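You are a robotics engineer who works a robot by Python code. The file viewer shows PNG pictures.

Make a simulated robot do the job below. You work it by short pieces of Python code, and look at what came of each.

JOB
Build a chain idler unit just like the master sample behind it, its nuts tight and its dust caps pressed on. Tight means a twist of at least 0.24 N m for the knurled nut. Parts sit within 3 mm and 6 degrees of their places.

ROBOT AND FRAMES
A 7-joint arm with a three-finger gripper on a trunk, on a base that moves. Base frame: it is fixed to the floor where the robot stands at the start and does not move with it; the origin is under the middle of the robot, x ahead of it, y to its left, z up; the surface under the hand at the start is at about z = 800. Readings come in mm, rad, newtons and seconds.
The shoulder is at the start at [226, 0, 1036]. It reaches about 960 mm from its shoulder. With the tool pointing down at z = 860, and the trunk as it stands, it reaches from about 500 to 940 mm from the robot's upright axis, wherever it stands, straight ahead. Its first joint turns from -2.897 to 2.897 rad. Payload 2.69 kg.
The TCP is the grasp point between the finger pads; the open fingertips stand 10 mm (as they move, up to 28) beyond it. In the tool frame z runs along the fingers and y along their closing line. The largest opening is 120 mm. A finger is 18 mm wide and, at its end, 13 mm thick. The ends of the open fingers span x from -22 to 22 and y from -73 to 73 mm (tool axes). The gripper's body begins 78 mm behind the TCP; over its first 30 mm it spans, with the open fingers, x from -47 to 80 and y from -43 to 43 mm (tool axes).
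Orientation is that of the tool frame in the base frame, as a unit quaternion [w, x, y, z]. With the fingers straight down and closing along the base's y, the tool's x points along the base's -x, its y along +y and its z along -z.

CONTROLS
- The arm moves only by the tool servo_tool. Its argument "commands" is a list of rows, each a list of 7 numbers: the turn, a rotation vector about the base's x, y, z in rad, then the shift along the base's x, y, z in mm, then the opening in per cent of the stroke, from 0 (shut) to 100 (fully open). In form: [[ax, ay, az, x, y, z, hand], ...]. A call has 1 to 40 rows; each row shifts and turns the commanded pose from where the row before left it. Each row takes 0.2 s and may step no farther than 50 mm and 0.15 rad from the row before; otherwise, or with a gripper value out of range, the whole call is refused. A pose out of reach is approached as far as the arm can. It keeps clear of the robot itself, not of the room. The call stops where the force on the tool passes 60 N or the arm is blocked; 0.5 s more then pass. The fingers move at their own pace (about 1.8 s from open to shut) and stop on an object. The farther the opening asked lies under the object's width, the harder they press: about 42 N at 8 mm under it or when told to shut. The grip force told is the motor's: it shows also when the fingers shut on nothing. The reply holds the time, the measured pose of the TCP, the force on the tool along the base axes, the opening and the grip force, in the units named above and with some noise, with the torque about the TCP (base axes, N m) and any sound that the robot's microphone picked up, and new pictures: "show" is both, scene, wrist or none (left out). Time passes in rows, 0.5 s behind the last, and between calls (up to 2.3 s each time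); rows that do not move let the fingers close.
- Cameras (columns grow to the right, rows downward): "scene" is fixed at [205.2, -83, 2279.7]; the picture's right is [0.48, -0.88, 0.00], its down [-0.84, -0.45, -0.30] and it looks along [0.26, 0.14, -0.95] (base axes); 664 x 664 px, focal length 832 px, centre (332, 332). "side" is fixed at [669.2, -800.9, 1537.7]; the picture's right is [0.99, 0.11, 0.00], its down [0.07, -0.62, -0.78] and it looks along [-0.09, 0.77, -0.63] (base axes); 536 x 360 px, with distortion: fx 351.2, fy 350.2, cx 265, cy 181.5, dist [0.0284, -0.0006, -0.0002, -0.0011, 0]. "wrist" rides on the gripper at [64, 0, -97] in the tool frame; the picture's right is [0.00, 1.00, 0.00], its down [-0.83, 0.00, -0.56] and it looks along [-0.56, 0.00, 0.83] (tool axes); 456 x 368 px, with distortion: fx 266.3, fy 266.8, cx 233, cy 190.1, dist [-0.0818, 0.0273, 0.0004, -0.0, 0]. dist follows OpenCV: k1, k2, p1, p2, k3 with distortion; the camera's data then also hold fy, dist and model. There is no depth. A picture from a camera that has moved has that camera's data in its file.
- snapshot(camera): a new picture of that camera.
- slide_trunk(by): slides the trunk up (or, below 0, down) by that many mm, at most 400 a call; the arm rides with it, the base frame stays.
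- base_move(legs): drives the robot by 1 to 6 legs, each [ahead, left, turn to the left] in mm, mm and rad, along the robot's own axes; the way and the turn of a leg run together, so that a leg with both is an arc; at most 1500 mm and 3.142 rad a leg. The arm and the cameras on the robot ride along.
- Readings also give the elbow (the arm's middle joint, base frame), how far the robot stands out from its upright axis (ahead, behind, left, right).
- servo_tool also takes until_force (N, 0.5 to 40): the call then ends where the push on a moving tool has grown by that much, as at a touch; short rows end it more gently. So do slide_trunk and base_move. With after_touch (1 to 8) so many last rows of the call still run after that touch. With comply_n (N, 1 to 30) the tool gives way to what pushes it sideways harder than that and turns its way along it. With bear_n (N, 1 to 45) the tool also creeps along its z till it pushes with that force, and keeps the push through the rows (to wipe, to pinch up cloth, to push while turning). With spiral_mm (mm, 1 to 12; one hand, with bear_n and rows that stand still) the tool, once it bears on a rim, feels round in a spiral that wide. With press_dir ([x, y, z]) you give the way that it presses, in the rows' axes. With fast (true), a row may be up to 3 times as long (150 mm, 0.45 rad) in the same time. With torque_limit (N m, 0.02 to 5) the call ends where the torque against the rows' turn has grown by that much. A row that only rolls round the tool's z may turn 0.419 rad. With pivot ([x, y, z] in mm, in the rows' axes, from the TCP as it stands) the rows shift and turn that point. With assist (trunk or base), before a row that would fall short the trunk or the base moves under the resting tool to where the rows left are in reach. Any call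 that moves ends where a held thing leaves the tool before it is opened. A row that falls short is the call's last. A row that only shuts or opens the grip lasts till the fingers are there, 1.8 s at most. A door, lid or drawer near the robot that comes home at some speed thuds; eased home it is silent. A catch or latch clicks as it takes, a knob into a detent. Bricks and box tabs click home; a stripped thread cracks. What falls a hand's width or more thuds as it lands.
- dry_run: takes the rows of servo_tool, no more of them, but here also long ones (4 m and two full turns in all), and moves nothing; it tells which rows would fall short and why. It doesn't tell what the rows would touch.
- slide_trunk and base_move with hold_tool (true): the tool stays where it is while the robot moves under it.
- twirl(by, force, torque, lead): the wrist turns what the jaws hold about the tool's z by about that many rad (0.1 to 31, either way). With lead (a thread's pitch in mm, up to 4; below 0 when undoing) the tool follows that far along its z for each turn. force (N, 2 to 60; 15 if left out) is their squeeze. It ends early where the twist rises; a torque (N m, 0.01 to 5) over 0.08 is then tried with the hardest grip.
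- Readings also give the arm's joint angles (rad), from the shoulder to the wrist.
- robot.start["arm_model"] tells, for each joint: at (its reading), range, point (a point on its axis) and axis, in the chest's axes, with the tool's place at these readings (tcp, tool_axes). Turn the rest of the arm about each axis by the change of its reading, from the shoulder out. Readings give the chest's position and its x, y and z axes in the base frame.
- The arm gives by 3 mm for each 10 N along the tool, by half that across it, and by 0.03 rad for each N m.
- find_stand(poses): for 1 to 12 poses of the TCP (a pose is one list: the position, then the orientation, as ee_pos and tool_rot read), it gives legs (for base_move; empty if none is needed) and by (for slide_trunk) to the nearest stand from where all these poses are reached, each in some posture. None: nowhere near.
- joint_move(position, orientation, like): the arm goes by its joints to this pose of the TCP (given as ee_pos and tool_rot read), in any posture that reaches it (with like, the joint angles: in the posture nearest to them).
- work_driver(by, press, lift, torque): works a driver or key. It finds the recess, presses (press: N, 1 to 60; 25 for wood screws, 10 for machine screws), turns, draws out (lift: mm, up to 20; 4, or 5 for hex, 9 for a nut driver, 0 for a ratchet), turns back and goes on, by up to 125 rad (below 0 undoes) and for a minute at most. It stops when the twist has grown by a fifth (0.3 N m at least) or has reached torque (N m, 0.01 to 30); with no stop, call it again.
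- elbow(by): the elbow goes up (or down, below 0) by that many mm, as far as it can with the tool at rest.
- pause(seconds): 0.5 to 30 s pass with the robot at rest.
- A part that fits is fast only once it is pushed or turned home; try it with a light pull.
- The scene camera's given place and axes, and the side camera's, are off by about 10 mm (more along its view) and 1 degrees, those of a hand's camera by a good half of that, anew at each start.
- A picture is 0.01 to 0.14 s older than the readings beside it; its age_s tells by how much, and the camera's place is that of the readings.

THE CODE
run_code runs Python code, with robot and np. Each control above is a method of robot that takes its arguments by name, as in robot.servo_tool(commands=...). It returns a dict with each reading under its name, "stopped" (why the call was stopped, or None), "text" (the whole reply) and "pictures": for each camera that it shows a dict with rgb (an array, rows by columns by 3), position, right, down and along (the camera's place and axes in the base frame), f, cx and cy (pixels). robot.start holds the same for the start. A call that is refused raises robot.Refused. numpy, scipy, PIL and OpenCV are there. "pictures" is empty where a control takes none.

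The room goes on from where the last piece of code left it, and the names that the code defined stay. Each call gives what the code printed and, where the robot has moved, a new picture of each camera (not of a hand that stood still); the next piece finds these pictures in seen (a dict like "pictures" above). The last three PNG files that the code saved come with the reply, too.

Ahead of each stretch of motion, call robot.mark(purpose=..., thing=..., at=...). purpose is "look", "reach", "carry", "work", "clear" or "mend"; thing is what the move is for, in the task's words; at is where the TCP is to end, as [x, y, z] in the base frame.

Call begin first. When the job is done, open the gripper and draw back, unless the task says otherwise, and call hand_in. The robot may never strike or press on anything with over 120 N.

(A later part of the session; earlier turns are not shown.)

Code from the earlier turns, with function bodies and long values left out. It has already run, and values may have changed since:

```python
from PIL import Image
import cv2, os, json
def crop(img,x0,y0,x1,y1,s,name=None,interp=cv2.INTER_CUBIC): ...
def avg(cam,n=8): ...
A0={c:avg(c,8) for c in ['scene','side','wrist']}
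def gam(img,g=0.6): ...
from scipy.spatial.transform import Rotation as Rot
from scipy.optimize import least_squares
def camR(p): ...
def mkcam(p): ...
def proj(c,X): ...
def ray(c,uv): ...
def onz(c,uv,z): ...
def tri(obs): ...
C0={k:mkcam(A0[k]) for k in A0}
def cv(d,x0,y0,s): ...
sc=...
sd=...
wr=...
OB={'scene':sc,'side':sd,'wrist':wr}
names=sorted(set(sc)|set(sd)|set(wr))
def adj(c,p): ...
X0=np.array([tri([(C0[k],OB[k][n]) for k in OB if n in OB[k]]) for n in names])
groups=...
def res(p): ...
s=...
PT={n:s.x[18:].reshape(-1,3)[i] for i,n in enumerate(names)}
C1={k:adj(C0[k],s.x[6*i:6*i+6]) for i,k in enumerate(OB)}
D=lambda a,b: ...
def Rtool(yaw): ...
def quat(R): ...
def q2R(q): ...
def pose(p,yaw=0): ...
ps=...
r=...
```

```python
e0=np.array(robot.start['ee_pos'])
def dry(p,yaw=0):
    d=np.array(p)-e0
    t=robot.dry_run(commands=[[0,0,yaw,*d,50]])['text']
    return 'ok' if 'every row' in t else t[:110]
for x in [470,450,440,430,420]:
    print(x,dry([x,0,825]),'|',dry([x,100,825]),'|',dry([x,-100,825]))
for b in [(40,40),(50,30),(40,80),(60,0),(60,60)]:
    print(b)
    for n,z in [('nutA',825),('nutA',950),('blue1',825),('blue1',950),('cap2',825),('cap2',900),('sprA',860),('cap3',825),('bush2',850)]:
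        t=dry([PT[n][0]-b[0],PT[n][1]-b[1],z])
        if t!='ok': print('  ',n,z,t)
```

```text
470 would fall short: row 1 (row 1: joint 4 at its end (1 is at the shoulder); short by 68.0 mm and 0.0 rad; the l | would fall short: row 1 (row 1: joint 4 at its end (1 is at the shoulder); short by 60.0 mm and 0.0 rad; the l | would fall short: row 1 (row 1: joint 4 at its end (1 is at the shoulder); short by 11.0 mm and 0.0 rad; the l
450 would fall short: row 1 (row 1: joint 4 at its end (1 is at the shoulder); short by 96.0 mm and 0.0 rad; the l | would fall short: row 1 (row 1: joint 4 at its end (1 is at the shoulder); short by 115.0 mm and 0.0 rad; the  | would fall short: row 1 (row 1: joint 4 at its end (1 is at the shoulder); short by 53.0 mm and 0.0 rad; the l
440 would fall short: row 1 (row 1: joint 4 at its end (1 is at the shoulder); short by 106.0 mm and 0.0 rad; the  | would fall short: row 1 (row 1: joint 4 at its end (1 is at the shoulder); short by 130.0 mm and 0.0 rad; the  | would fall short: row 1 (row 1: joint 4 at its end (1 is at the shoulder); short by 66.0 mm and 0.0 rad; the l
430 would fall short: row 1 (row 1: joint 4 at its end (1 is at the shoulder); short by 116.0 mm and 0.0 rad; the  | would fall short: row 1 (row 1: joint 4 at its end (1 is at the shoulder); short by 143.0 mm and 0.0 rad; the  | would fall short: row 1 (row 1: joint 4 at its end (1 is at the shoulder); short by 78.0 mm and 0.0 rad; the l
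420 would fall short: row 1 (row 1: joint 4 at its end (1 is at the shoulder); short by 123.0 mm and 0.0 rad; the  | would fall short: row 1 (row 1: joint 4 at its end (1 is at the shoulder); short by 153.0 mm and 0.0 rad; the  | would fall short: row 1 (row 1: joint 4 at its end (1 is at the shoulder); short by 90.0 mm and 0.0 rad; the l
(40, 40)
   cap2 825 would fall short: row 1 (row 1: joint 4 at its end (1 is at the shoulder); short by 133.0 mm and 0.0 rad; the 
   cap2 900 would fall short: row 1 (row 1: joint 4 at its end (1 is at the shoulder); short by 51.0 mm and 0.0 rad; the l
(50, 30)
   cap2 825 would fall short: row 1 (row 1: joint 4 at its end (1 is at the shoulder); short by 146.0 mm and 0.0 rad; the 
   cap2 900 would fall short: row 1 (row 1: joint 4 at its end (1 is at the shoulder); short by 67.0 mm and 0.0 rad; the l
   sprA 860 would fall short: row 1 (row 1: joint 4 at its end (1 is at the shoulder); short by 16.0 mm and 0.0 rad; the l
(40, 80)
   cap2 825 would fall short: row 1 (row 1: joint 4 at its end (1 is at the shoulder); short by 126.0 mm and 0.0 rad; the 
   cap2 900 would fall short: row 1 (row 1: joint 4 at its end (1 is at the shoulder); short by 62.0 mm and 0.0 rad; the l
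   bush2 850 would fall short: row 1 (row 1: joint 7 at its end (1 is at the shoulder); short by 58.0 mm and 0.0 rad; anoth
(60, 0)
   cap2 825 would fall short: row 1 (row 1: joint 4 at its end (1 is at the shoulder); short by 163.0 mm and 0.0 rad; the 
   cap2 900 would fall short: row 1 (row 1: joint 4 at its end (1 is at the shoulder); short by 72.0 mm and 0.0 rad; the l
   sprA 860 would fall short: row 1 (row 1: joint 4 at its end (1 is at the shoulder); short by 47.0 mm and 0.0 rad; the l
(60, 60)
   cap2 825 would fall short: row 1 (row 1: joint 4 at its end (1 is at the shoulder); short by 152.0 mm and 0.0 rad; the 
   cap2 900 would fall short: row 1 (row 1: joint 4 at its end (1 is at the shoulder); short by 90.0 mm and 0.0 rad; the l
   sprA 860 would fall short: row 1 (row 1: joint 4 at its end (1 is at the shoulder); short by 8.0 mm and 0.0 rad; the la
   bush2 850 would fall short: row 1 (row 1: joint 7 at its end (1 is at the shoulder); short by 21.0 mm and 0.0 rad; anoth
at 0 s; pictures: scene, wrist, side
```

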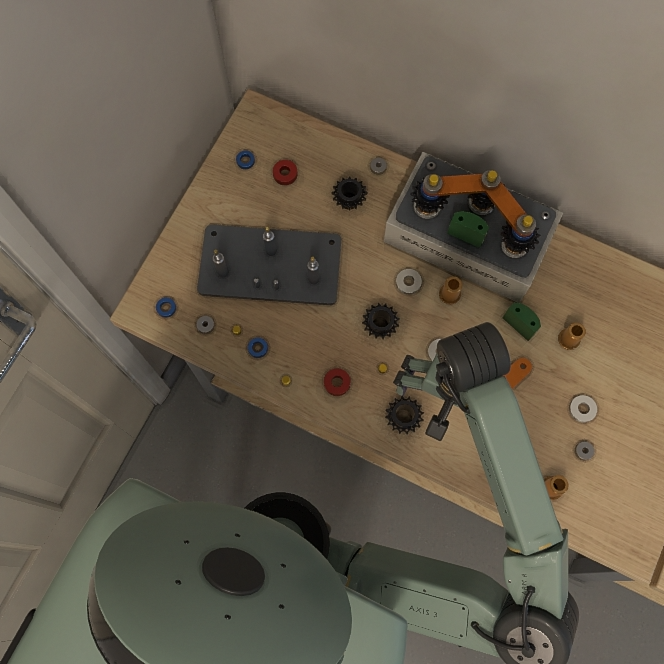

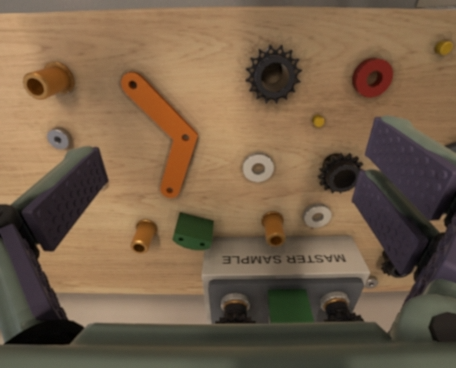

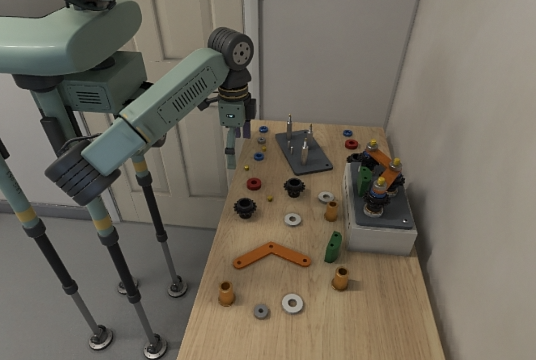

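```python
for i in range(3):
    r=robot.snapshot(camera='wrist'); print(list(r.keys()), r['text'][:400]); p=r['pictures']['wrist']; print(p['position'],p['right'].tolist(),p['down'].tolist(),p['age_s'])
print(os.listdir('pics')[:10])
W0=avg('wrist',16)
crop(gam(W0['rgb'],0.7),0,130,130,350,5,'a.png')
crop(gam(W0['rgb'],0.7),330,100,456,350,5,'b.png')
crop(gam(A0['side']['rgb'],0.7),190,60,270,180,9,'c.png')
```

```text
['stopped', 'text', 'taken', 'pictures'] taken
[ 454.2 -121.4 1167.5] [-0.005, 1.0, 0.0001] [0.8311, 0.0041, 0.556] 0.046
['stopped', 'text', 'taken', 'pictures'] taken
[ 454.2 -121.4 1167.5] [-0.005, 1.0, 0.0001] [0.8311, 0.0041, 0.556] 0.046
['stopped', 'text', 'taken', 'pictures'] taken
[ 454.2 -121.4 1167.5] [-0.005, 1.0, 0.0001] [0.8311, 0.0041, 0.556] 0.046
['024_wrist.json', '001_scene.png', '092_side.json', '012_side.png', '014_side.png', '092_scene.png', '011_side.png', '010_side.png', '009_scene.png', '020_wrist.png']
at 0 s; pictures: a.png, b.png, c.png
```

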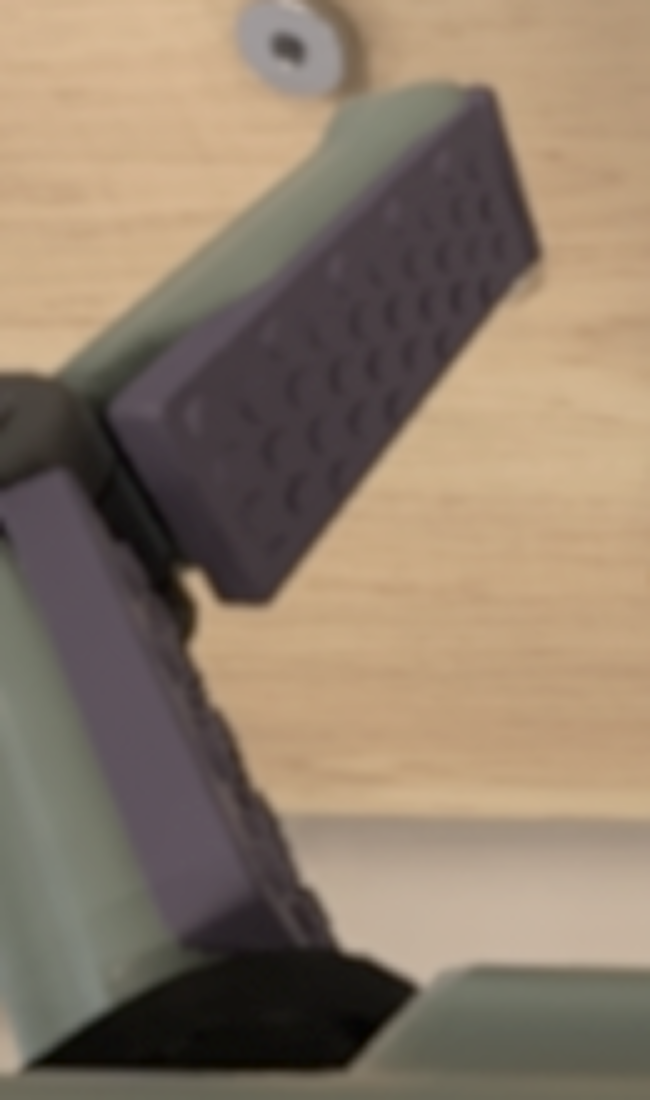

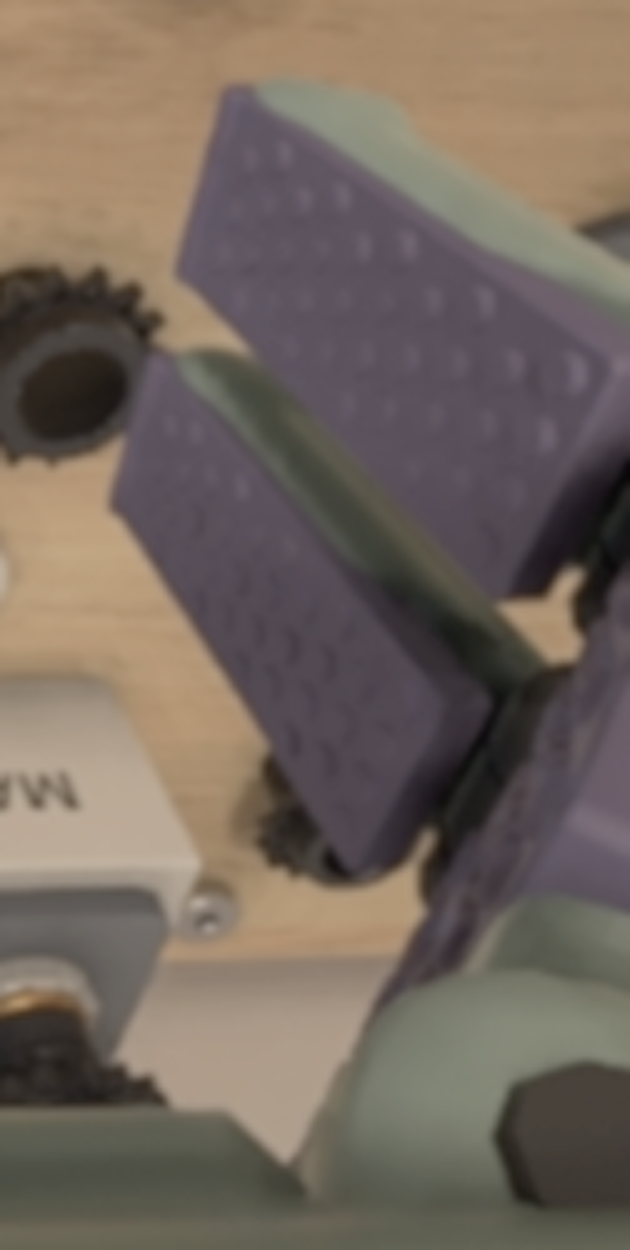

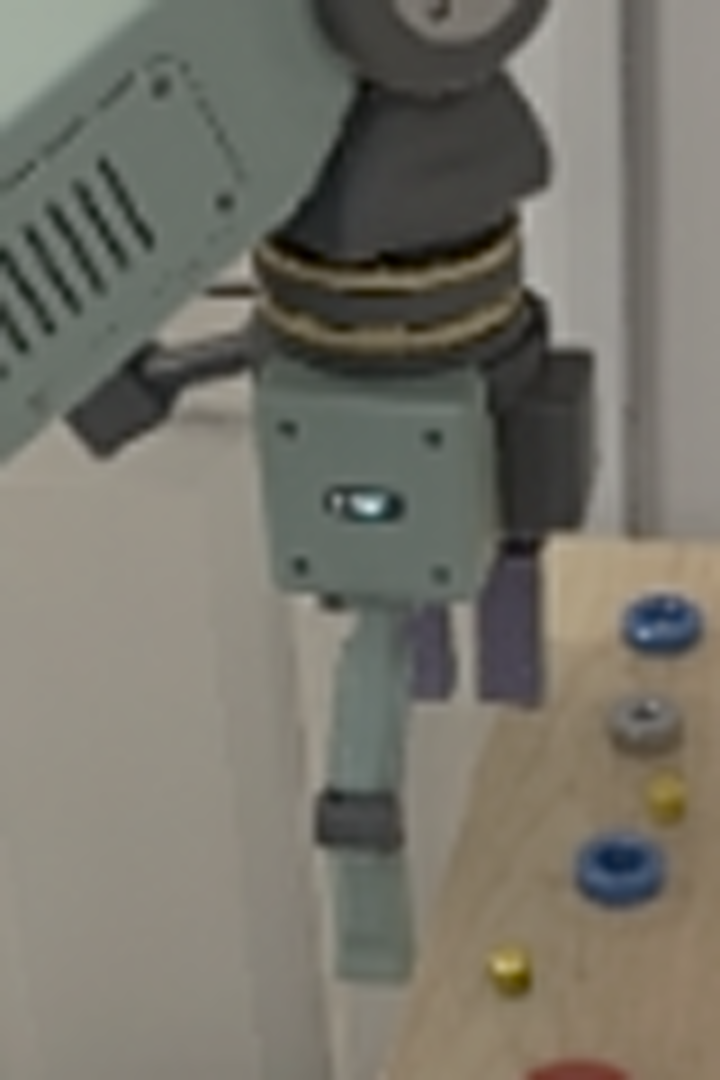

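```python
from scipy import ndimage as ndi
from scipy.spatial import ConvexHull
# continuous pixel coords: pixel i covers [i,i+1]
def samp(img,uv):
    return np.stack([ndi.map_coordinates(img[...,k],[uv[...,1]-0.5,uv[...,0]-0.5],order=1,mode='nearest') for k in range(3)],-1)
def circ(c,r,n=90,a0=0,a1=2*np.pi,R=None):
    a=a0+(a1-a0)*(np.arange(n)+.5)/n
    P=np.stack([r*np.cos(a),r*np.sin(a),0*a],-1)
    if R is not None: P=P@R.T
    return np.asarray(c,float)+P
def cyl_sil(cam,x,y,z0,z1,r,n=72):
    # outline of an upright cylinder: far half of the top rim, near half of the bottom rim
    d=np.array([x,y])-cam['t'][:2]; a=np.arctan2(d[1],d[0]); L=np.linalg.norm(d)
    h=np.pi-np.arccos(min(1,r/max(L,1e-6))) if L>r else np.pi
    if L<=r: return [circ([x,y,z1],r,n)]
    return [circ([x,y,z1],r,n//2,a-h,a+h),circ([x,y,z0],r,n//2,a+h,a+2*np.pi-h)]
def edges(img,uv,w=3,sig=0.7):
    t=np.gradient(uv,axis=0); t/=np.linalg.norm(t,axis=1,keepdims=True)+1e-9
    nrm=np.stack([t[:,1],-t[:,0]],-1)
    s=np.arange(-w-1,w+1.01,0.1)
    pr=sum(samp(img,uv[:,None,:]+s[None,:,None]*nrm[:,None,:]+k*t[:,None,:]) for k in (-.7,0,.7))/3
    g=np.linalg.norm(ndi.gaussian_filter1d(pr,sig/0.1,axis=1,order=1,mode='nearest'),axis=-1)*10
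    g2=g[:,10:-10]; i=np.argmax(g2*np.exp(-0.5*(s[10:-10]/(1.3*w))**2),1)
    # climb to the true peak
    for k in range(6):
        j=np.arange(len(i)); up=(g[j,i+11]>g[j,i+10])&(i<g2.shape[1]-1); dn=(g[j,i+9]>g[j,i+10])&(i>0); i=i+up-dn*(~up)
    ok=(i>0)&(i<g2.shape[1]-1)
    st=g2[np.arange(len(i)),i]*ok
    return uv+s[10:-10][i][:,None]*nrm,nrm,st
def fitmodel(views,model,p0,ws=(4,2.5,1.5),prior=None,minst=3,mask=None):
    # views: list of (cam,img); model(cam,p)-> list of 3D polylines
    p=np.array(p0,float)
    for w in ws:
        E=[]
        for vi,(cam,img) in enumerate(views):
            for li,L in enumerate(model(cam,p)):
                uv=proj(cam,L); e,n,st=edges(img,uv,w)
                wt=np.clip(st/12,0,1)*(st>minst)*((uv[:,0]>3)&(uv[:,1]>3)&(uv[:,0]<img.shape[1]-3)&(uv[:,1]<img.shape[0]-3))
                if mask is not None: wt=wt*mask(cam,L,uv)
                E.append((vi,li,e,n,wt))
        def rs(q):
            Ms=[model(cam,q) for cam,_ in views]
            r=[((proj(views[vi][0],Ms[vi][li])-e)*n).sum(1)*wt for vi,li,e,n,wt in E]
            if prior is not None: r.append((q-np.array(p0))/np.array(prior)*0.3)
            return np.concatenate(r)
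        s=least_squares(rs,p,loss='cauchy',f_scale=0.35); p=s.x
    f=s.fun[np.abs(s.fun)>0]
    return p,float(np.median(np.abs(f))) if len(f) else 9.,E
def overlay(img,cam,lines,box=None,s=6,pad=12,g=0.7,pts=None):
    U=[proj(cam,L) for L in lines]
    if box is None:
        a=np.vstack(U); box=(int(max(0,a[:,0].min()-pad)),int(max(0,a[:,1].min()-pad)),int(min(img.shape[1],a[:,0].max()+pad)),int(min(img.shape[0],a[:,1].max()+pad)))
    c=crop(gam(np.clip(img,0,255),g),*box,s).copy()
    for u in U:
        for q in (u-box[:2])*s-0.5: cv2.circle(c,(int(round(q[0])),int(round(q[1]))),1,(0,255,255),-1)
    if pts is not None:
        for q in (pts-box[:2])*s-0.5: cv2.circle(c,(int(round(q[0])),int(round(q[1]))),1,(255,0,255),-1)
    return c
def tile(ims,name,W=1400):
    rows=[];cur=[];w=0
    for im in ims:
        if w+im.shape[1]>W and cur: rows.append(cur);cur=[];w=0
        cur.append(im);w+=im.shape[1]+4
    rows.append(cur)
    H=sum(max(i.shape[0] for i in r)+4 for r in rows); WW=max(sum(i.shape[1]+4 for i in r) for r in rows)
    o=np.zeros((H,WW,3),np.uint8);y=0
    for r in rows:
        x=0
        for im in r: o[y:y+im.shape[0],x:x+im.shape[1]]=im; x+=im.shape[1]+4
        y+=max(i.shape[0] for i in r)+4
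    Image.fromarray(o).save(name)
def ringmodel(cam,p):
    x,y,z0,z1,ro,ri=p
    d=np.array([x,y])-cam['t'][:2]; a=np.arctan2(d[1],d[0])
    return cyl_sil(cam,x,y,z0,z1,ro)+[circ([x,y,z1],ri,24,a+np.pi/2,a+1.5*np.pi)]
V0={k:(C1[k],A0[k]['f32']) for k in A0}
ims=[]
for n,p0,ks in [('wash3',[796,803,24,10],['scene','side']),('wash1',[796,803,24,10],['scene','side','wrist']),('nutC',[796,805,16,5],['scene','side','wrist']),('blue3',[796,806,18,10],['scene','side']),('red2',[796,812,24,10],['scene','side','wrist']),('cap3',[796,808,8,2],['scene','side','wrist'])]:
    m=ringmodel if 'cap' not in n else (lambda cam,p:ringmodel(cam,p)[:2])
    p,e,E=fitmodel([V0[k] for k in ks],m,[*PT[n][:2],*p0],ws=(2,1.5,1.2),prior=[5,5,3,3,3,3]); print(n,p,e)
    ims+=[overlay(V0[k][1],V0[k][0],m(V0[k][0],p),s=7,pad=5) for k in ks]
tile(ims,'a.png')
```

```text
wash3 [ 674.98 -350.4   801.07  801.46   23.89   10.26] 0.10058277526383452
wash1 [751.85  33.43 804.76 806.53  23.44  10.13] 0.2034777003005121
nutC [ 606.37 -380.19  795.21  801.73   18.44    4.01] 0.2860931157842171
blue3 [510.24 225.8  792.35 801.69  18.3    9.76] 0.10021941980761098
red2 [518.36  66.64 793.45 809.09  23.97  10.14] 0.20554603755574902
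cap3 [578.87   4.08 790.87 807.17   6.28   2.  ] 0.1916431125853465
at 0 s; pictures: a.png
```

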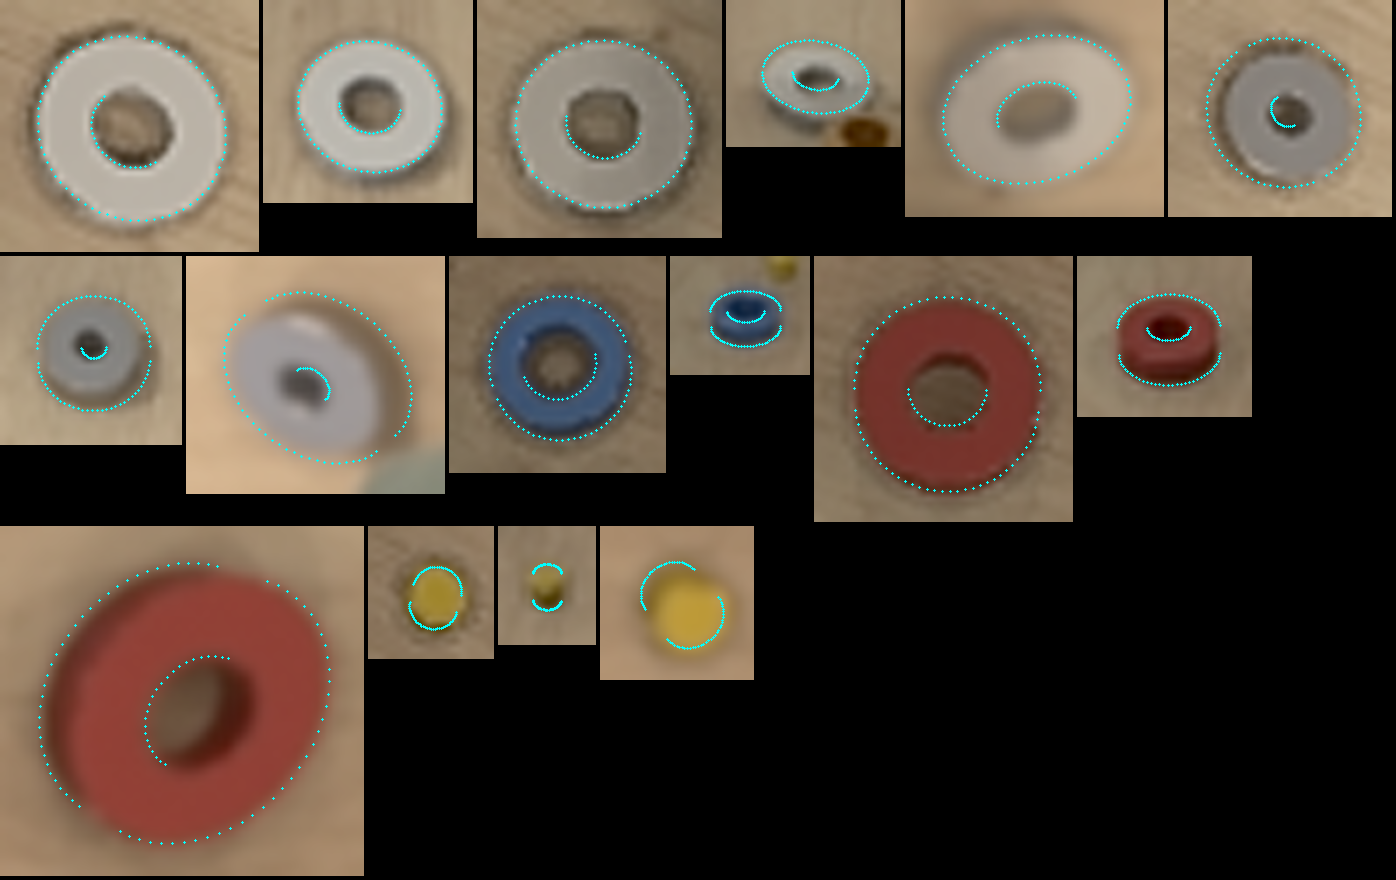

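```python
ST=dict(p=np.array(robot.start['ee_pos'],float),R=Rtool(0),g=120.,last=robot.start)
LOG=[];VIEWS=[]
def yaw_of(R): return float(np.arctan2(-R[1,0],-R[0,0]))
def smooth_path(W,rad=35):
    W=[np.array(w,float) for w in W]; P=[W[0]]
    for i in range(1,len(W)-1):
        a,b,c=W[i-1],W[i],W[i+1]; la=np.linalg.norm(b-a); lc=np.linalg.norm(c-b)
        r=rad[i-1] if np.ndim(rad) else rad
        ra=min(r,la*(0.5 if i>1 else 0.9)); rc=min(r,lc*(0.5 if i<len(W)-2 else 0.9))
        s=b+(a-b)/la*ra; e=b+(c-b)/lc*rc
        for t in np.linspace(0,1,12): P.append((1-t)**2*s+2*t*(1-t)*b+t*t*e)
    P.append(W[-1]); return np.array(P)
def plan(W,R1=None,g=None,v=44,acc=14,rad=35,turn=(0,1),gfrom=0,nmin=1):
    P=smooth_path([ST['p']]+list(W),rad); s=np.r_[0,np.cumsum(np.linalg.norm(np.diff(P,axis=0),axis=1))]; L=s[-1]
    R0=ST['R']; R1=R0 if R1 is None else R1
    rv=Rot.from_matrix(R1@R0.T).as_rotvec(); ang=np.linalg.norm(rv)
    g=ST['g'] if g is None else g
    n=nmin
    while True:
        k=np.arange(n); st=np.minimum(np.minimum((k+.7)*acc,(n-k-.3)*acc),v)
        if st.sum()>=L:
            f=np.r_[0,np.cumsum(st)]/st.sum()
            u=np.clip((f-turn[0])/(turn[1]-turn[0]),0,1)
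            if np.diff(u).max()*ang<=0.14: break
        n+=1
    Q=np.stack([np.interp(f*L,s,P[:,j]) for j in range(3)],-1)
    return [[*(rv*(u[i+1]-u[i])),*(Q[i+1]-Q[i]),(g if f[i+1]>=gfrom else ST['g'])/1.2] for i in range(n)]
def show(r,tag=''):
    R=q2R(r['tool_rot']); 
    print(tag,'t',r['time'],'pos',np.array(r['ee_pos']),'cmd',ST['p'].round(1),'rot err',(Rot.from_matrix(R@ST['R'].T).as_rotvec()*1000).round(0),'F',r['force'],'T',r['ft_torque'],'gap',r['finger_gap'],r['finger_force'],'stop',r['stopped'])
    ex=[l for l in r['text'].split('\n') if not l.startswith(('time','ee_pos','tool_rot','force:','ft_torque','finger_','joint ang','elbow','trunk','robot x','stands','chest'))]
    if ex: print('   ',ex)
def run(rows,tag='',**kw):
    rows=[[float(x) for x in r] for r in rows]
    r=robot.servo_tool(commands=rows,**kw)
    for w in rows:
        ST['p']=ST['p']+w[3:6]; ST['R']=Rot.from_rotvec(w[:3]).as_matrix()@ST['R']
    ST['g']=rows[-1][6]*1.2; ST['last']=r; LOG.append((tag,r))
    if r['stopped'] or 'bear_n' in kw or 'comply_n' in kw: ST['p']=np.array(r['ee_pos'],float)
    show(r,tag); return r
def move(W,yaw=None,g=None,tag='',R=None,kw={},**k):
    rows=plan(W,Rtool(yaw) if yaw is not None else R,g,**k)
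    return run(rows,tag,**kw)
def look(n=8,tag=''):
    p=avg('wrist',n); r=ST['last']
    v=dict(img=p['f32'],nom=mkcam(p),ee=np.array(r['ee_pos'],float),R=q2R(r['tool_rot']),cmd=ST['p'].copy(),Rc=ST['R'].copy(),gap=r['finger_gap'],tag=tag,q=r['joint angles'])
    VIEWS.append(v); return v
v=dict(img=W0['f32'],nom=mkcam(W0),ee=e0.copy(),R=q2R(robot.start['tool_rot']),cmd=e0.copy(),Rc=Rtool(0),gap=120.,tag='start',q=robot.start['joint angles']); VIEWS.append(v)
tgt=[PT['wash2'][0],PT['wash2'][1],910]
robot.mark(purpose='reach',thing='washer',at=[656,-77,822])
r=move([tgt],g=62,tag='to wash2')
v=look(tag='wash2 high')
crop(gam(v['img'],0.8),0,0,456,368,3,'a.png'); print(r['text'])
```

```text
to wash2 t 2.1 pos [655.4 -77.7 911.1] cmd [656.2 -77.4 910. ] rot err [2. 4. 0.] F [0.3, 0.2, -0.2] T [0.0, -0.01, -0.01] gap 62.1 0.1 stop None
    ["joints allow a turn about the tool's z of: [2.443, -0.698]"]
time: 2.1
ee_pos: [655.4, -77.7, 911.1]
tool_rot: [-0.002, 0.0, 1.0, 0.001]
force: [0.3, 0.2, -0.2]
ft_torque: [0.0, -0.01, -0.01]
finger_gap: 62.1
finger_force: 0.1
joint angles: [1.206, 1.808, -1.426, 1.99, -1.293, 1.606, -2.337]
elbow: [382.3, -311.6, 1125.4]
joints allow a turn about the tool's z of: [2.443, -0.698]
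trunk travel left (down, up): [-613.0, 0.0]
robot x, y, heading: [-0.1, 1.6, 0.001]
stands out: [708.0, 306.0, 306.0, 386.0]
chest position: [126.0, 0.2, 1034.9]
chest axes: [[1.0, 0.0, -0.0001], [0.0, 1.0, 0.0001], [0.0001, -0.0001, 1.0]]
at 2 s; pictures: scene, wrist, side, a.png
```

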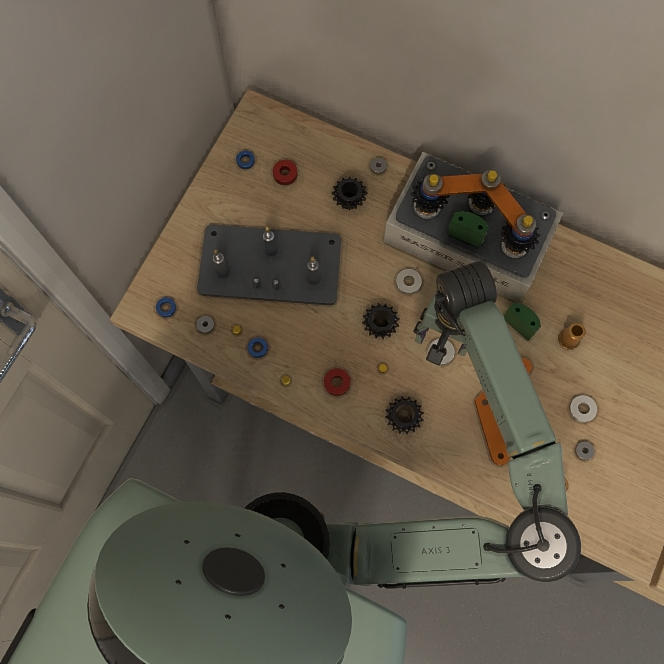

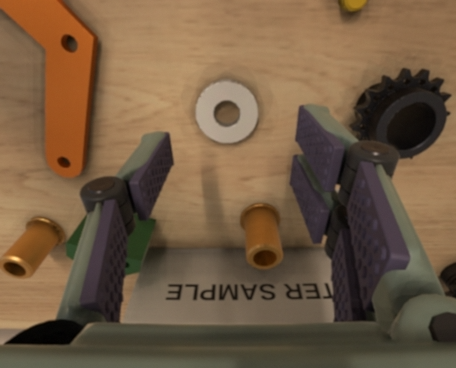

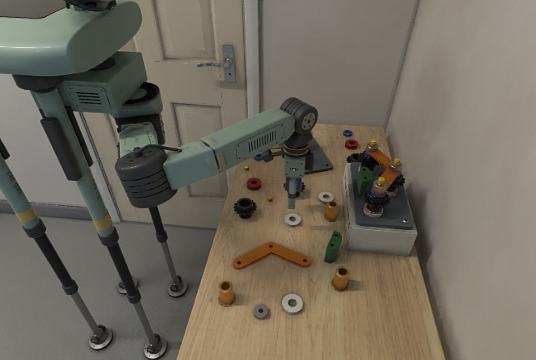

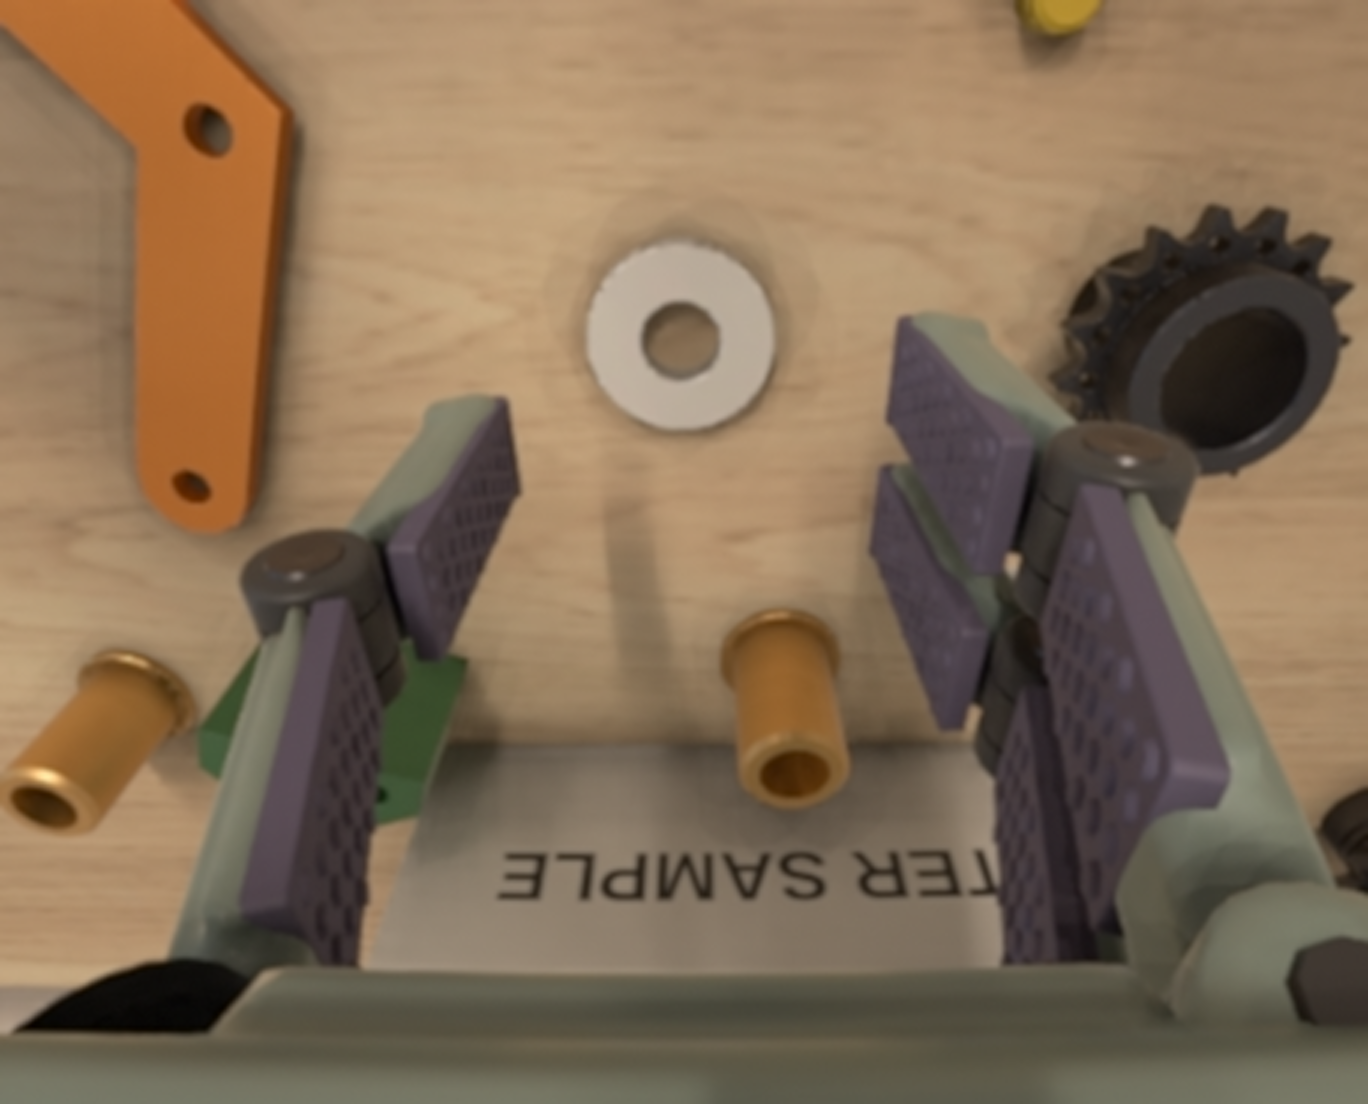

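```python
for v in VIEWS:
    print((v['R'].T@(v['nom']['t']-v['ee'])), (v['nom']['R']@v['R']).round(4).tolist())
HE0=dict(VIEWS[0]['nom']); HE0['t']=np.array([64.,0,-97]); 
M=np.array([[0,1,0],[-0.8311,0,-0.556],[-0.556,0,0.8311]]); u,_,vt=np.linalg.svd(M); HE0['R']=u@vt
def wcam(he,ee,R):
    c=dict(he); c['t']=ee+R@he['t']; c['R']=he['R']@R.T; return c
VIEWS[0]['obs']=dict(wr); del VIEWS[0]['obs']['nutA']
VIEWS[1]['obs']=cv(dict(br2=(208,129),br3=(191,486),wash2=(680,341),bush1=(795,772),bush2=(44,806),g1=(379,794),sprB=(1234,378)),0,0,3)
VIEWS[0]['tips']=np.array([(99,147.6),(108.2,181.6),(375,117.6),(365.4,154.4),(359.6,170),(352,200)])
VIEWS[1]['tips']=np.array([(506,398),(521,491),(900,318),(887,420),(880,469),(870,552)])/3
def tipmodel(g,z,w=9,c=13): return np.array([(w,-g/2,z),(-w,-g/2,z),(c+w,g/2,z),(c-w,g/2,z),(-c+w,g/2,z),(-c-w,g/2,z)])
def f(p):
    he=adj(HE0,p[:6]); 
    return np.r_[((proj(he,tipmodel(120+p[9],10,p[7],p[8]))-VIEWS[0]['tips'])/0.5).ravel(),((proj(he,tipmodel(62.1+p[9],p[6],p[7],p[8]))-VIEWS[1]['tips'])/.5).ravel(),p[:3]/0.007,p[3:6]/5,(p[7]-9)/1,(p[8]-13)/1,p[9]/1]
s=least_squares(f,[0,0,0,0,0,0,25,9,13,0]); print(s.x[:3]*1000,s.x[3:],s.fun[:24]*.5)
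```

```text
[ 63.6   -0.73 -95.5 ] [[0.007, 1.0, -0.0001], [-0.8311, 0.0058, -0.556], [-0.556, 0.004, 0.8312]]
[ 62.98   1.39 -95.35] [[0.0042, 1.0, 0.0028], [-0.8299, 0.005, -0.5579], [-0.5579, 0.0, 0.8299]]
[ 0.67 -2.12 -9.05] [-6.38 -0.48 -1.09 25.9   8.66 12.96  0.8 ] [-0.44  0.24  0.26 -0.9   0.2  -0.16 -0.5  -0.13  0.63  0.61 -0.4   0.16  0.45  0.43 -0.15  0.5  -0.16 -0.13 -0.1   0.24  0.27 -0.67 -0.06 -0.15]
at 2 s; pictures: none, as the robot has not moved
```

```python
from scipy.sparse import lil_matrix
OBF={'scene':dict(sc),'side':dict(sd)}
OBF['scene'].update(cv(dict(br1=(501.3,456.8),br2=(485.5,402.3)),0,0,1)) if False else None
CAL=dict(he=s.x[:6].copy(),scene=np.zeros(6),side=np.zeros(6),tip=s.x[7:10].copy())
def bundle(use=None,verbose=True,sp=0.4,sr=0.0015):
    global HE,C1
    VS=[v for v in VIEWS if (v.get('obs') or 'tips' in v)]
    nm=sorted(set(n for k in OBF for n in OBF[k])|set(n for v in VS for n in v.get('obs',{})))
    ix={n:i for i,n in enumerate(nm)}; nv=len(VS)
    tv=[v for v in VS if 'tips' in v]
    o=21+len(tv); o2=o+6*nv
    def res(p):
        he=adj(HE0,p[:6]); X=p[o2:].reshape(-1,3); r=[p[:3]/0.007,p[3:6]/5,(p[18]-9,p[19]-13,p[20])]
        for i,k in enumerate(OBF):
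            q=p[6+6*i:12+6*i]; c=adj(C0[k],q)
            r+=[((proj(c,X[[ix[n] for n in OBF[k]]])-np.array(list(OBF[k].values())))/0.3).ravel(),q[:3]/0.014,q[3:]/9]
        for j,v in enumerate(tv):
            r.append(((proj(he,tipmodel(v['gap']+p[20],p[21+j],p[18],p[19]))-v['tips'])/0.6).ravel())
            if v['gap']>119: r.append([(p[21+j]-10)/0.5])
        for j,v in enumerate(VS):
            q=p[o+6*j:o+6*j+6]; r+=[q[:3]/sr,q[3:]/sp]
            if v.get('obs'):
                c=wcam(he,v['ee']+q[3:],Rot.from_rotvec(q[:3]).as_matrix()@v['R'])
                r.append(((proj(c,X[[ix[n] for n in v['obs']]])-np.array(list(v['obs'].values())))/0.4).ravel())
        for g in groups:
            z=np.array([X[ix[n],2] for n in g if n in ix]); 
            if len(z)>1: r.append((z-z.mean())/0.2)
        return np.concatenate(r)
    p0=np.r_[CAL['he'],CAL['scene'],CAL['side'],CAL['tip'],[v.get('tipz',20) for v in tv],np.concatenate([v.get('dq',np.zeros(6)) for v in VS]),np.concatenate([PT[n] for n in nm])]
    s=least_squares(res,p0,loss='soft_l1',x_scale='jac',max_nfev=40); p=s.x
    CAL.update(he=p[:6],scene=p[6:12],side=p[12:18],tip=p[18:21]); HE=adj(HE0,p[:6])
    for k in OBF: C1[k]=adj(C0[k],CAL[k])
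    for j,v in enumerate(tv): v['tipz']=p[21+j]
    for j,v in enumerate(VS): v['dq']=p[o+6*j:o+6*j+6]
    for n in nm: PT[n]=p[o2:].reshape(-1,3)[ix[n]].copy()
    if verbose:
        cov=np.linalg.pinv(s.jac.T@s.jac); sd_=np.sqrt(np.diag(cov))
        print('rms',np.sqrt(np.mean(s.fun**2)).round(2),'he',p[:3]*1000,HE['t'],'sd',sd_[:3]*1000,sd_[3:6],'tip',p[18:21],[(v['gap'],round(v['tipz'],1)) for v in tv])
        for v in VS:
            c=vcam(v); print(v['tag'],v['dq'][:3]*1000,v['dq'][3:],{n:(proj(c,PT[n])-uv).round(1).tolist() for n,uv in v.get('obs',{}).items() if np.abs(proj(c,PT[n])-uv).max()>0.7})
def vcam(v):
    q=v.get('dq',np.zeros(6)); return wcam(HE,v['ee']+q[3:],Rot.from_rotvec(q[:3]).as_matrix()@v['R'])
bundle()
for n in sorted(PT): print(n,PT[n].round(1),end='; ')
v=VIEWS[1]
def topring(cam,p): return [circ(p[:3],p[3],72),circ(p[:3],p[4],36)]
p,e,E=fitmodel([(vcam(v),v['img'])],topring,[*PT['wash2'],24,10.3],prior=[5,5,0.01,1,1]); print(p,e)
tile([overlay(v['img'],vcam(v),topring(0,p),s=8)],'a.png')
```

```text
rms 0.5 he [-0.77  0.33 -7.25] [ 57.35  -0.1  -98.12] sd [2.74 2.6  2.07] [0.52 0.4  0.89] tip [ 8.61 12.93  0.71] [(120.0, np.float64(10.0)), (62.1, np.float64(25.8))]
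start [-0.52  0.23  0.78] [-0.06  0.05  0.03] {}
wash2 high [ 0.37 -0.13 -0.56] [ 0.05 -0.04 -0.03] {'g1': [-0.9, -0.1]}
blue1 [848.1 419.8 808.6]; blue2 [515.  408.5 808.6]; blue3 [521.3 220.4 808.6]; br1 [ 534.6 -253.2  805.8]; br2 [ 610.  -190.3  805.8]; br3 [ 702.1 -226.2  805.9]; bush1 [773.2 -50.6 851. ]; bush2 [ 789.1 -282.8  851. ]; bush3 [ 523.7 -355.2  851. ]; cap1 [533.5 270.7 810.1]; cap2 [489.  146.3 810.2]; cap3 [585.9   0.3 810.1]; g1 [ 778.3 -172.5  854. ]; g2 [ 766.5 -207.1  854. ]; mcL [ 868.4   50.7 1007.2]; mcM [ 918.2  -33.9 1007.2]; mcR [ 868.2 -118.7 1007.2]; mg1 [845.8 -15.9 956.5]; mg2 [845.8 -52.5 956.5]; nutA [951.1 181.1 809.6]; nutB [517.4 327.6 809.6]; nutC [ 608.1 -381.4  809.6]; ph1 [681.8 398.7 810.5]; ph2 [764.4 190.4 810.5]; pin1 [624.1 274.4 841.7]; pin2 [637.5 241.3 841.7]; red1 [856.7 336.7 814.6]; red2 [526.5  62.5 814.6]; sprA [519.4 -71.3 847.5]; sprB [656.9  39.  847.4]; sprC [860.7 200.2 847.4]; tipL [619.9 345.  913.3]; tipM [698.  284.1 913.3]; tipR [682.9 187.4 913.3]; wash1 [759.6  28.1 808.1]; wash2 [661.7 -82.  808. ]; wash3 [ 677.8 -352.3  808. ]; [661.86 -81.92 808.05  23.98  10.21] 0.1043261025387907
at 2 s; pictures: a.png
```

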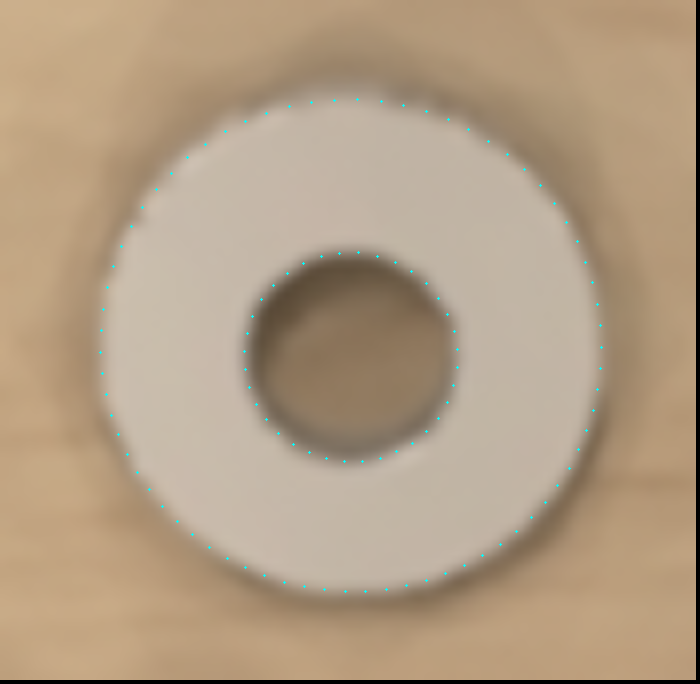

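```python
r=move([[661.8,-82,850]],g=62,tag='down wash2')
v=look(tag='wash2 low')
p,e,E=fitmodel([(vcam(v),v['img'])],topring,[*PT['wash2'],24,10.25],prior=[5,5,5,.01,1]); print(p,e)
p,e,E=fitmodel([(vcam(u),u['img']) for u in VIEWS],topring,[*PT['wash2'],24,10.25],prior=[5,5,5,1,1]); print(p,e)
tile([overlay(v['img'],vcam(v),topring(0,p)+[np.array([PT[n] for n in PT if n in ('bush1','g1','g2','br3','wash1','bush2')])],box=(0,0,456,368),s=3)],'a.png')
```

```text
down wash2 t 3.4 pos [660.5 -82.1 850. ] cmd [661.8 -82.  850. ] rot err [2. 2. 0.] F [0.5, 0.4, -0.2] T [0.02, 0.02, 0.02] gap 62.1 0.1 stop None
    ["joints allow a turn about the tool's z of: [5.411, -0.698]"]
[661.73 -82.57 807.01  24.    10.3 ] 0.11339652907965996
[660.94 -82.01 810.68  23.65  10.08] 0.2663957620059165
at 3 s; pictures: scene, wrist, side, a.png
```

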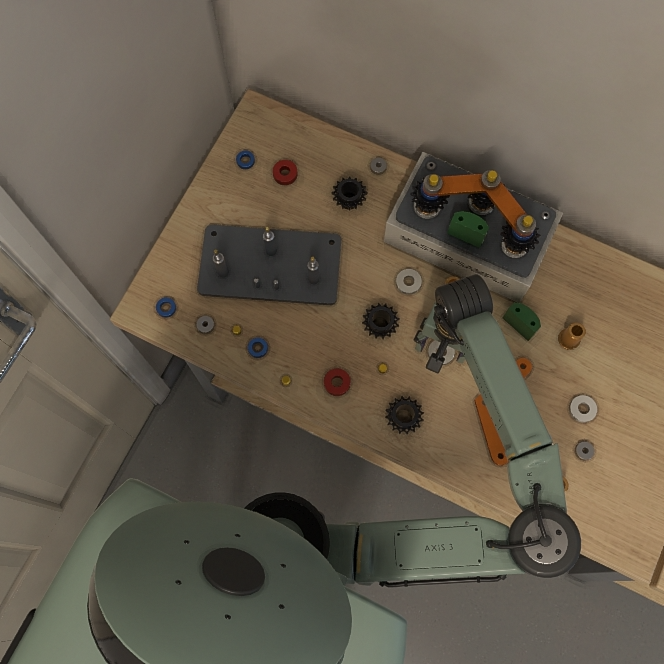

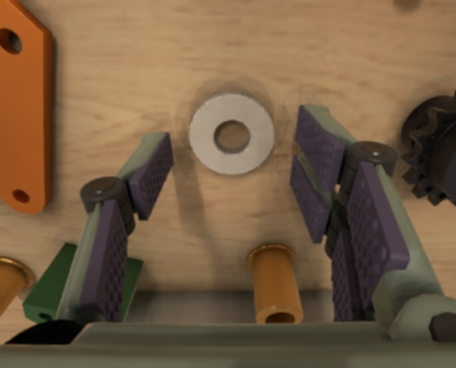

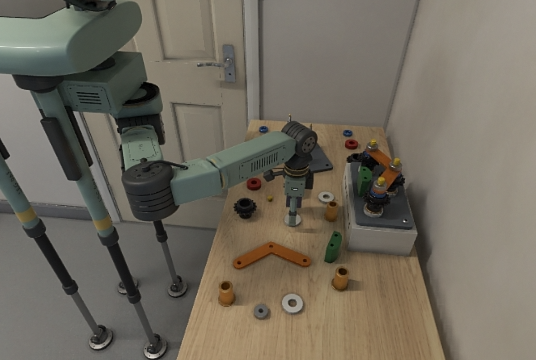

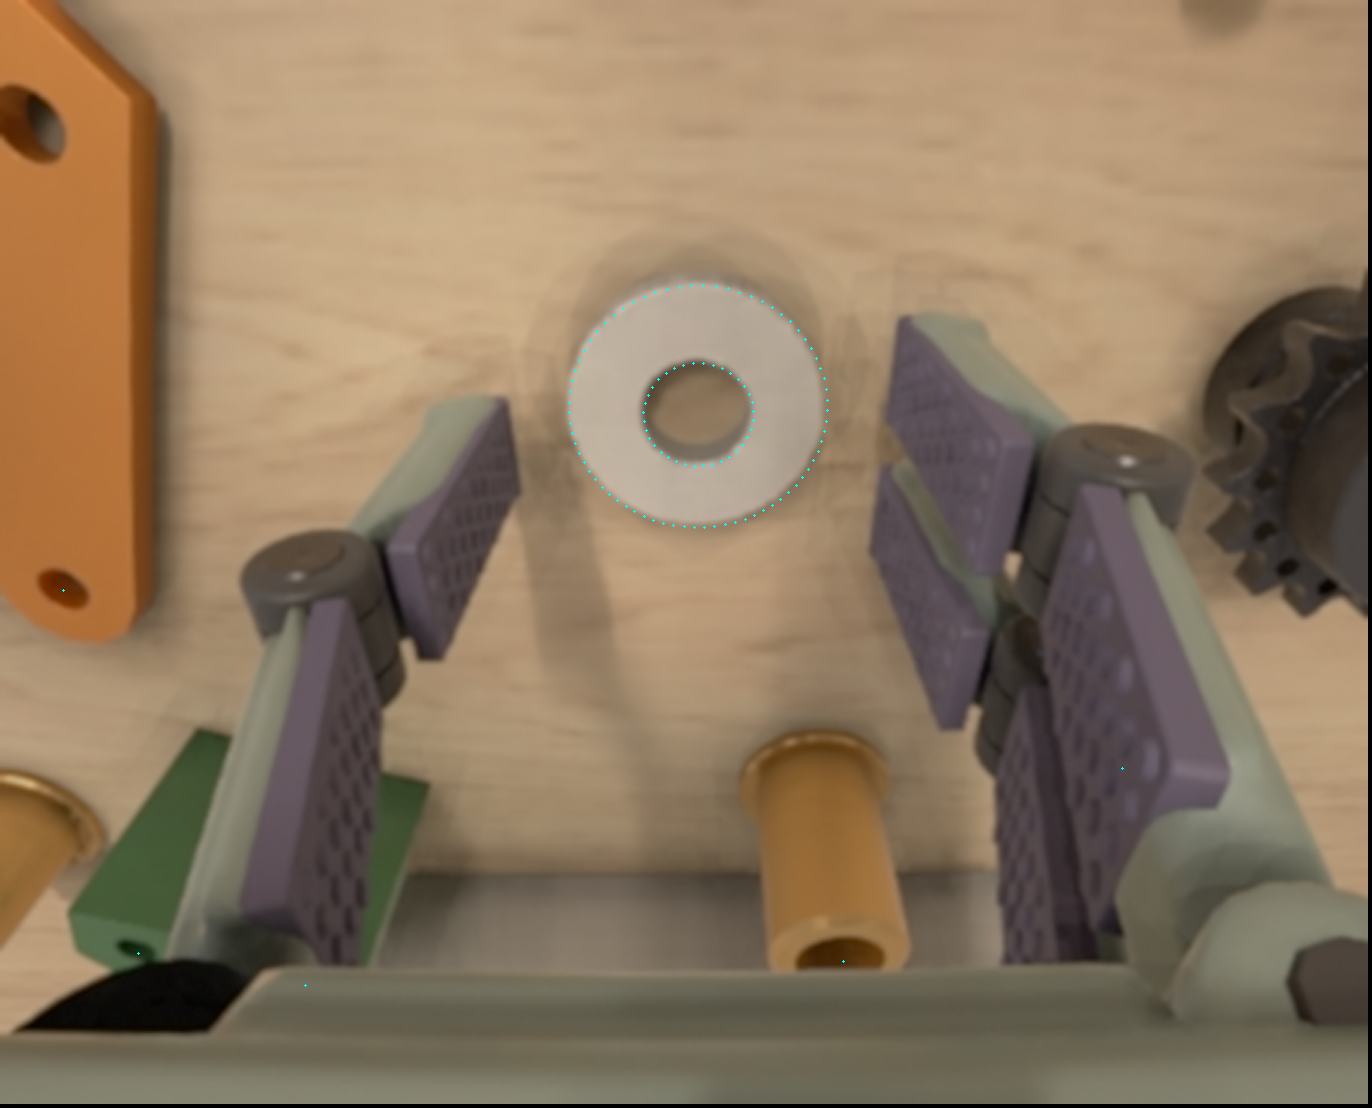

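```python
v['obs']=cv(dict(br3=(63,588),g2=(135,950)),0,0,3); v['obs']['wash2']=proj(vcam(v),[661.73,-82.57,807.01])
r=move([[662.3,-82.3,829.5]],g=62,tag='down',kw=dict(until_force=5))
def grip(g,tag='grip'):
    return run([[0,0,0,0,0,0,g/1.2]],tag)
r=grip(40)
v=look(tag='wash2 gripped')
p,e,E=fitmodel([(HE,v['img'])],topring,[0,0,22,24,10.25],prior=[5,5,5,.01,1]); print(p,e)
tile([overlay(v['img'],HE,topring(0,p),box=(130,70,340,240),s=6)],'a.png')
```

```text
down t 4.8 pos [662.3 -81.7 830.4] cmd [662.3 -82.3 829.5] rot err [2. 2. 0.] F [0.5, -0.4, 0.1] T [-0.01, 0.02, 0.0] gap 62.1 0.1 stop None
    ["joints allow a turn about the tool's z of: [5.411, -0.524]"]
grip t 6.0 pos [662.4 -81.7 830.3] cmd [662.3 -82.3 829.5] rot err [2. 2. 0.] F [-0.4, -0.1, -0.5] T [0.0, 0.01, 0.0] gap 45.8 24.0 stop None
    ['mean force: [0.17, -0.13, -0.03]', "joints allow a turn about the tool's z of: [5.411, -0.524]"]
[ 0.15 -0.15 22.77 24.   10.33] 0.10703174463808024
at 6 s; pictures: scene, wrist, side, a.png
```

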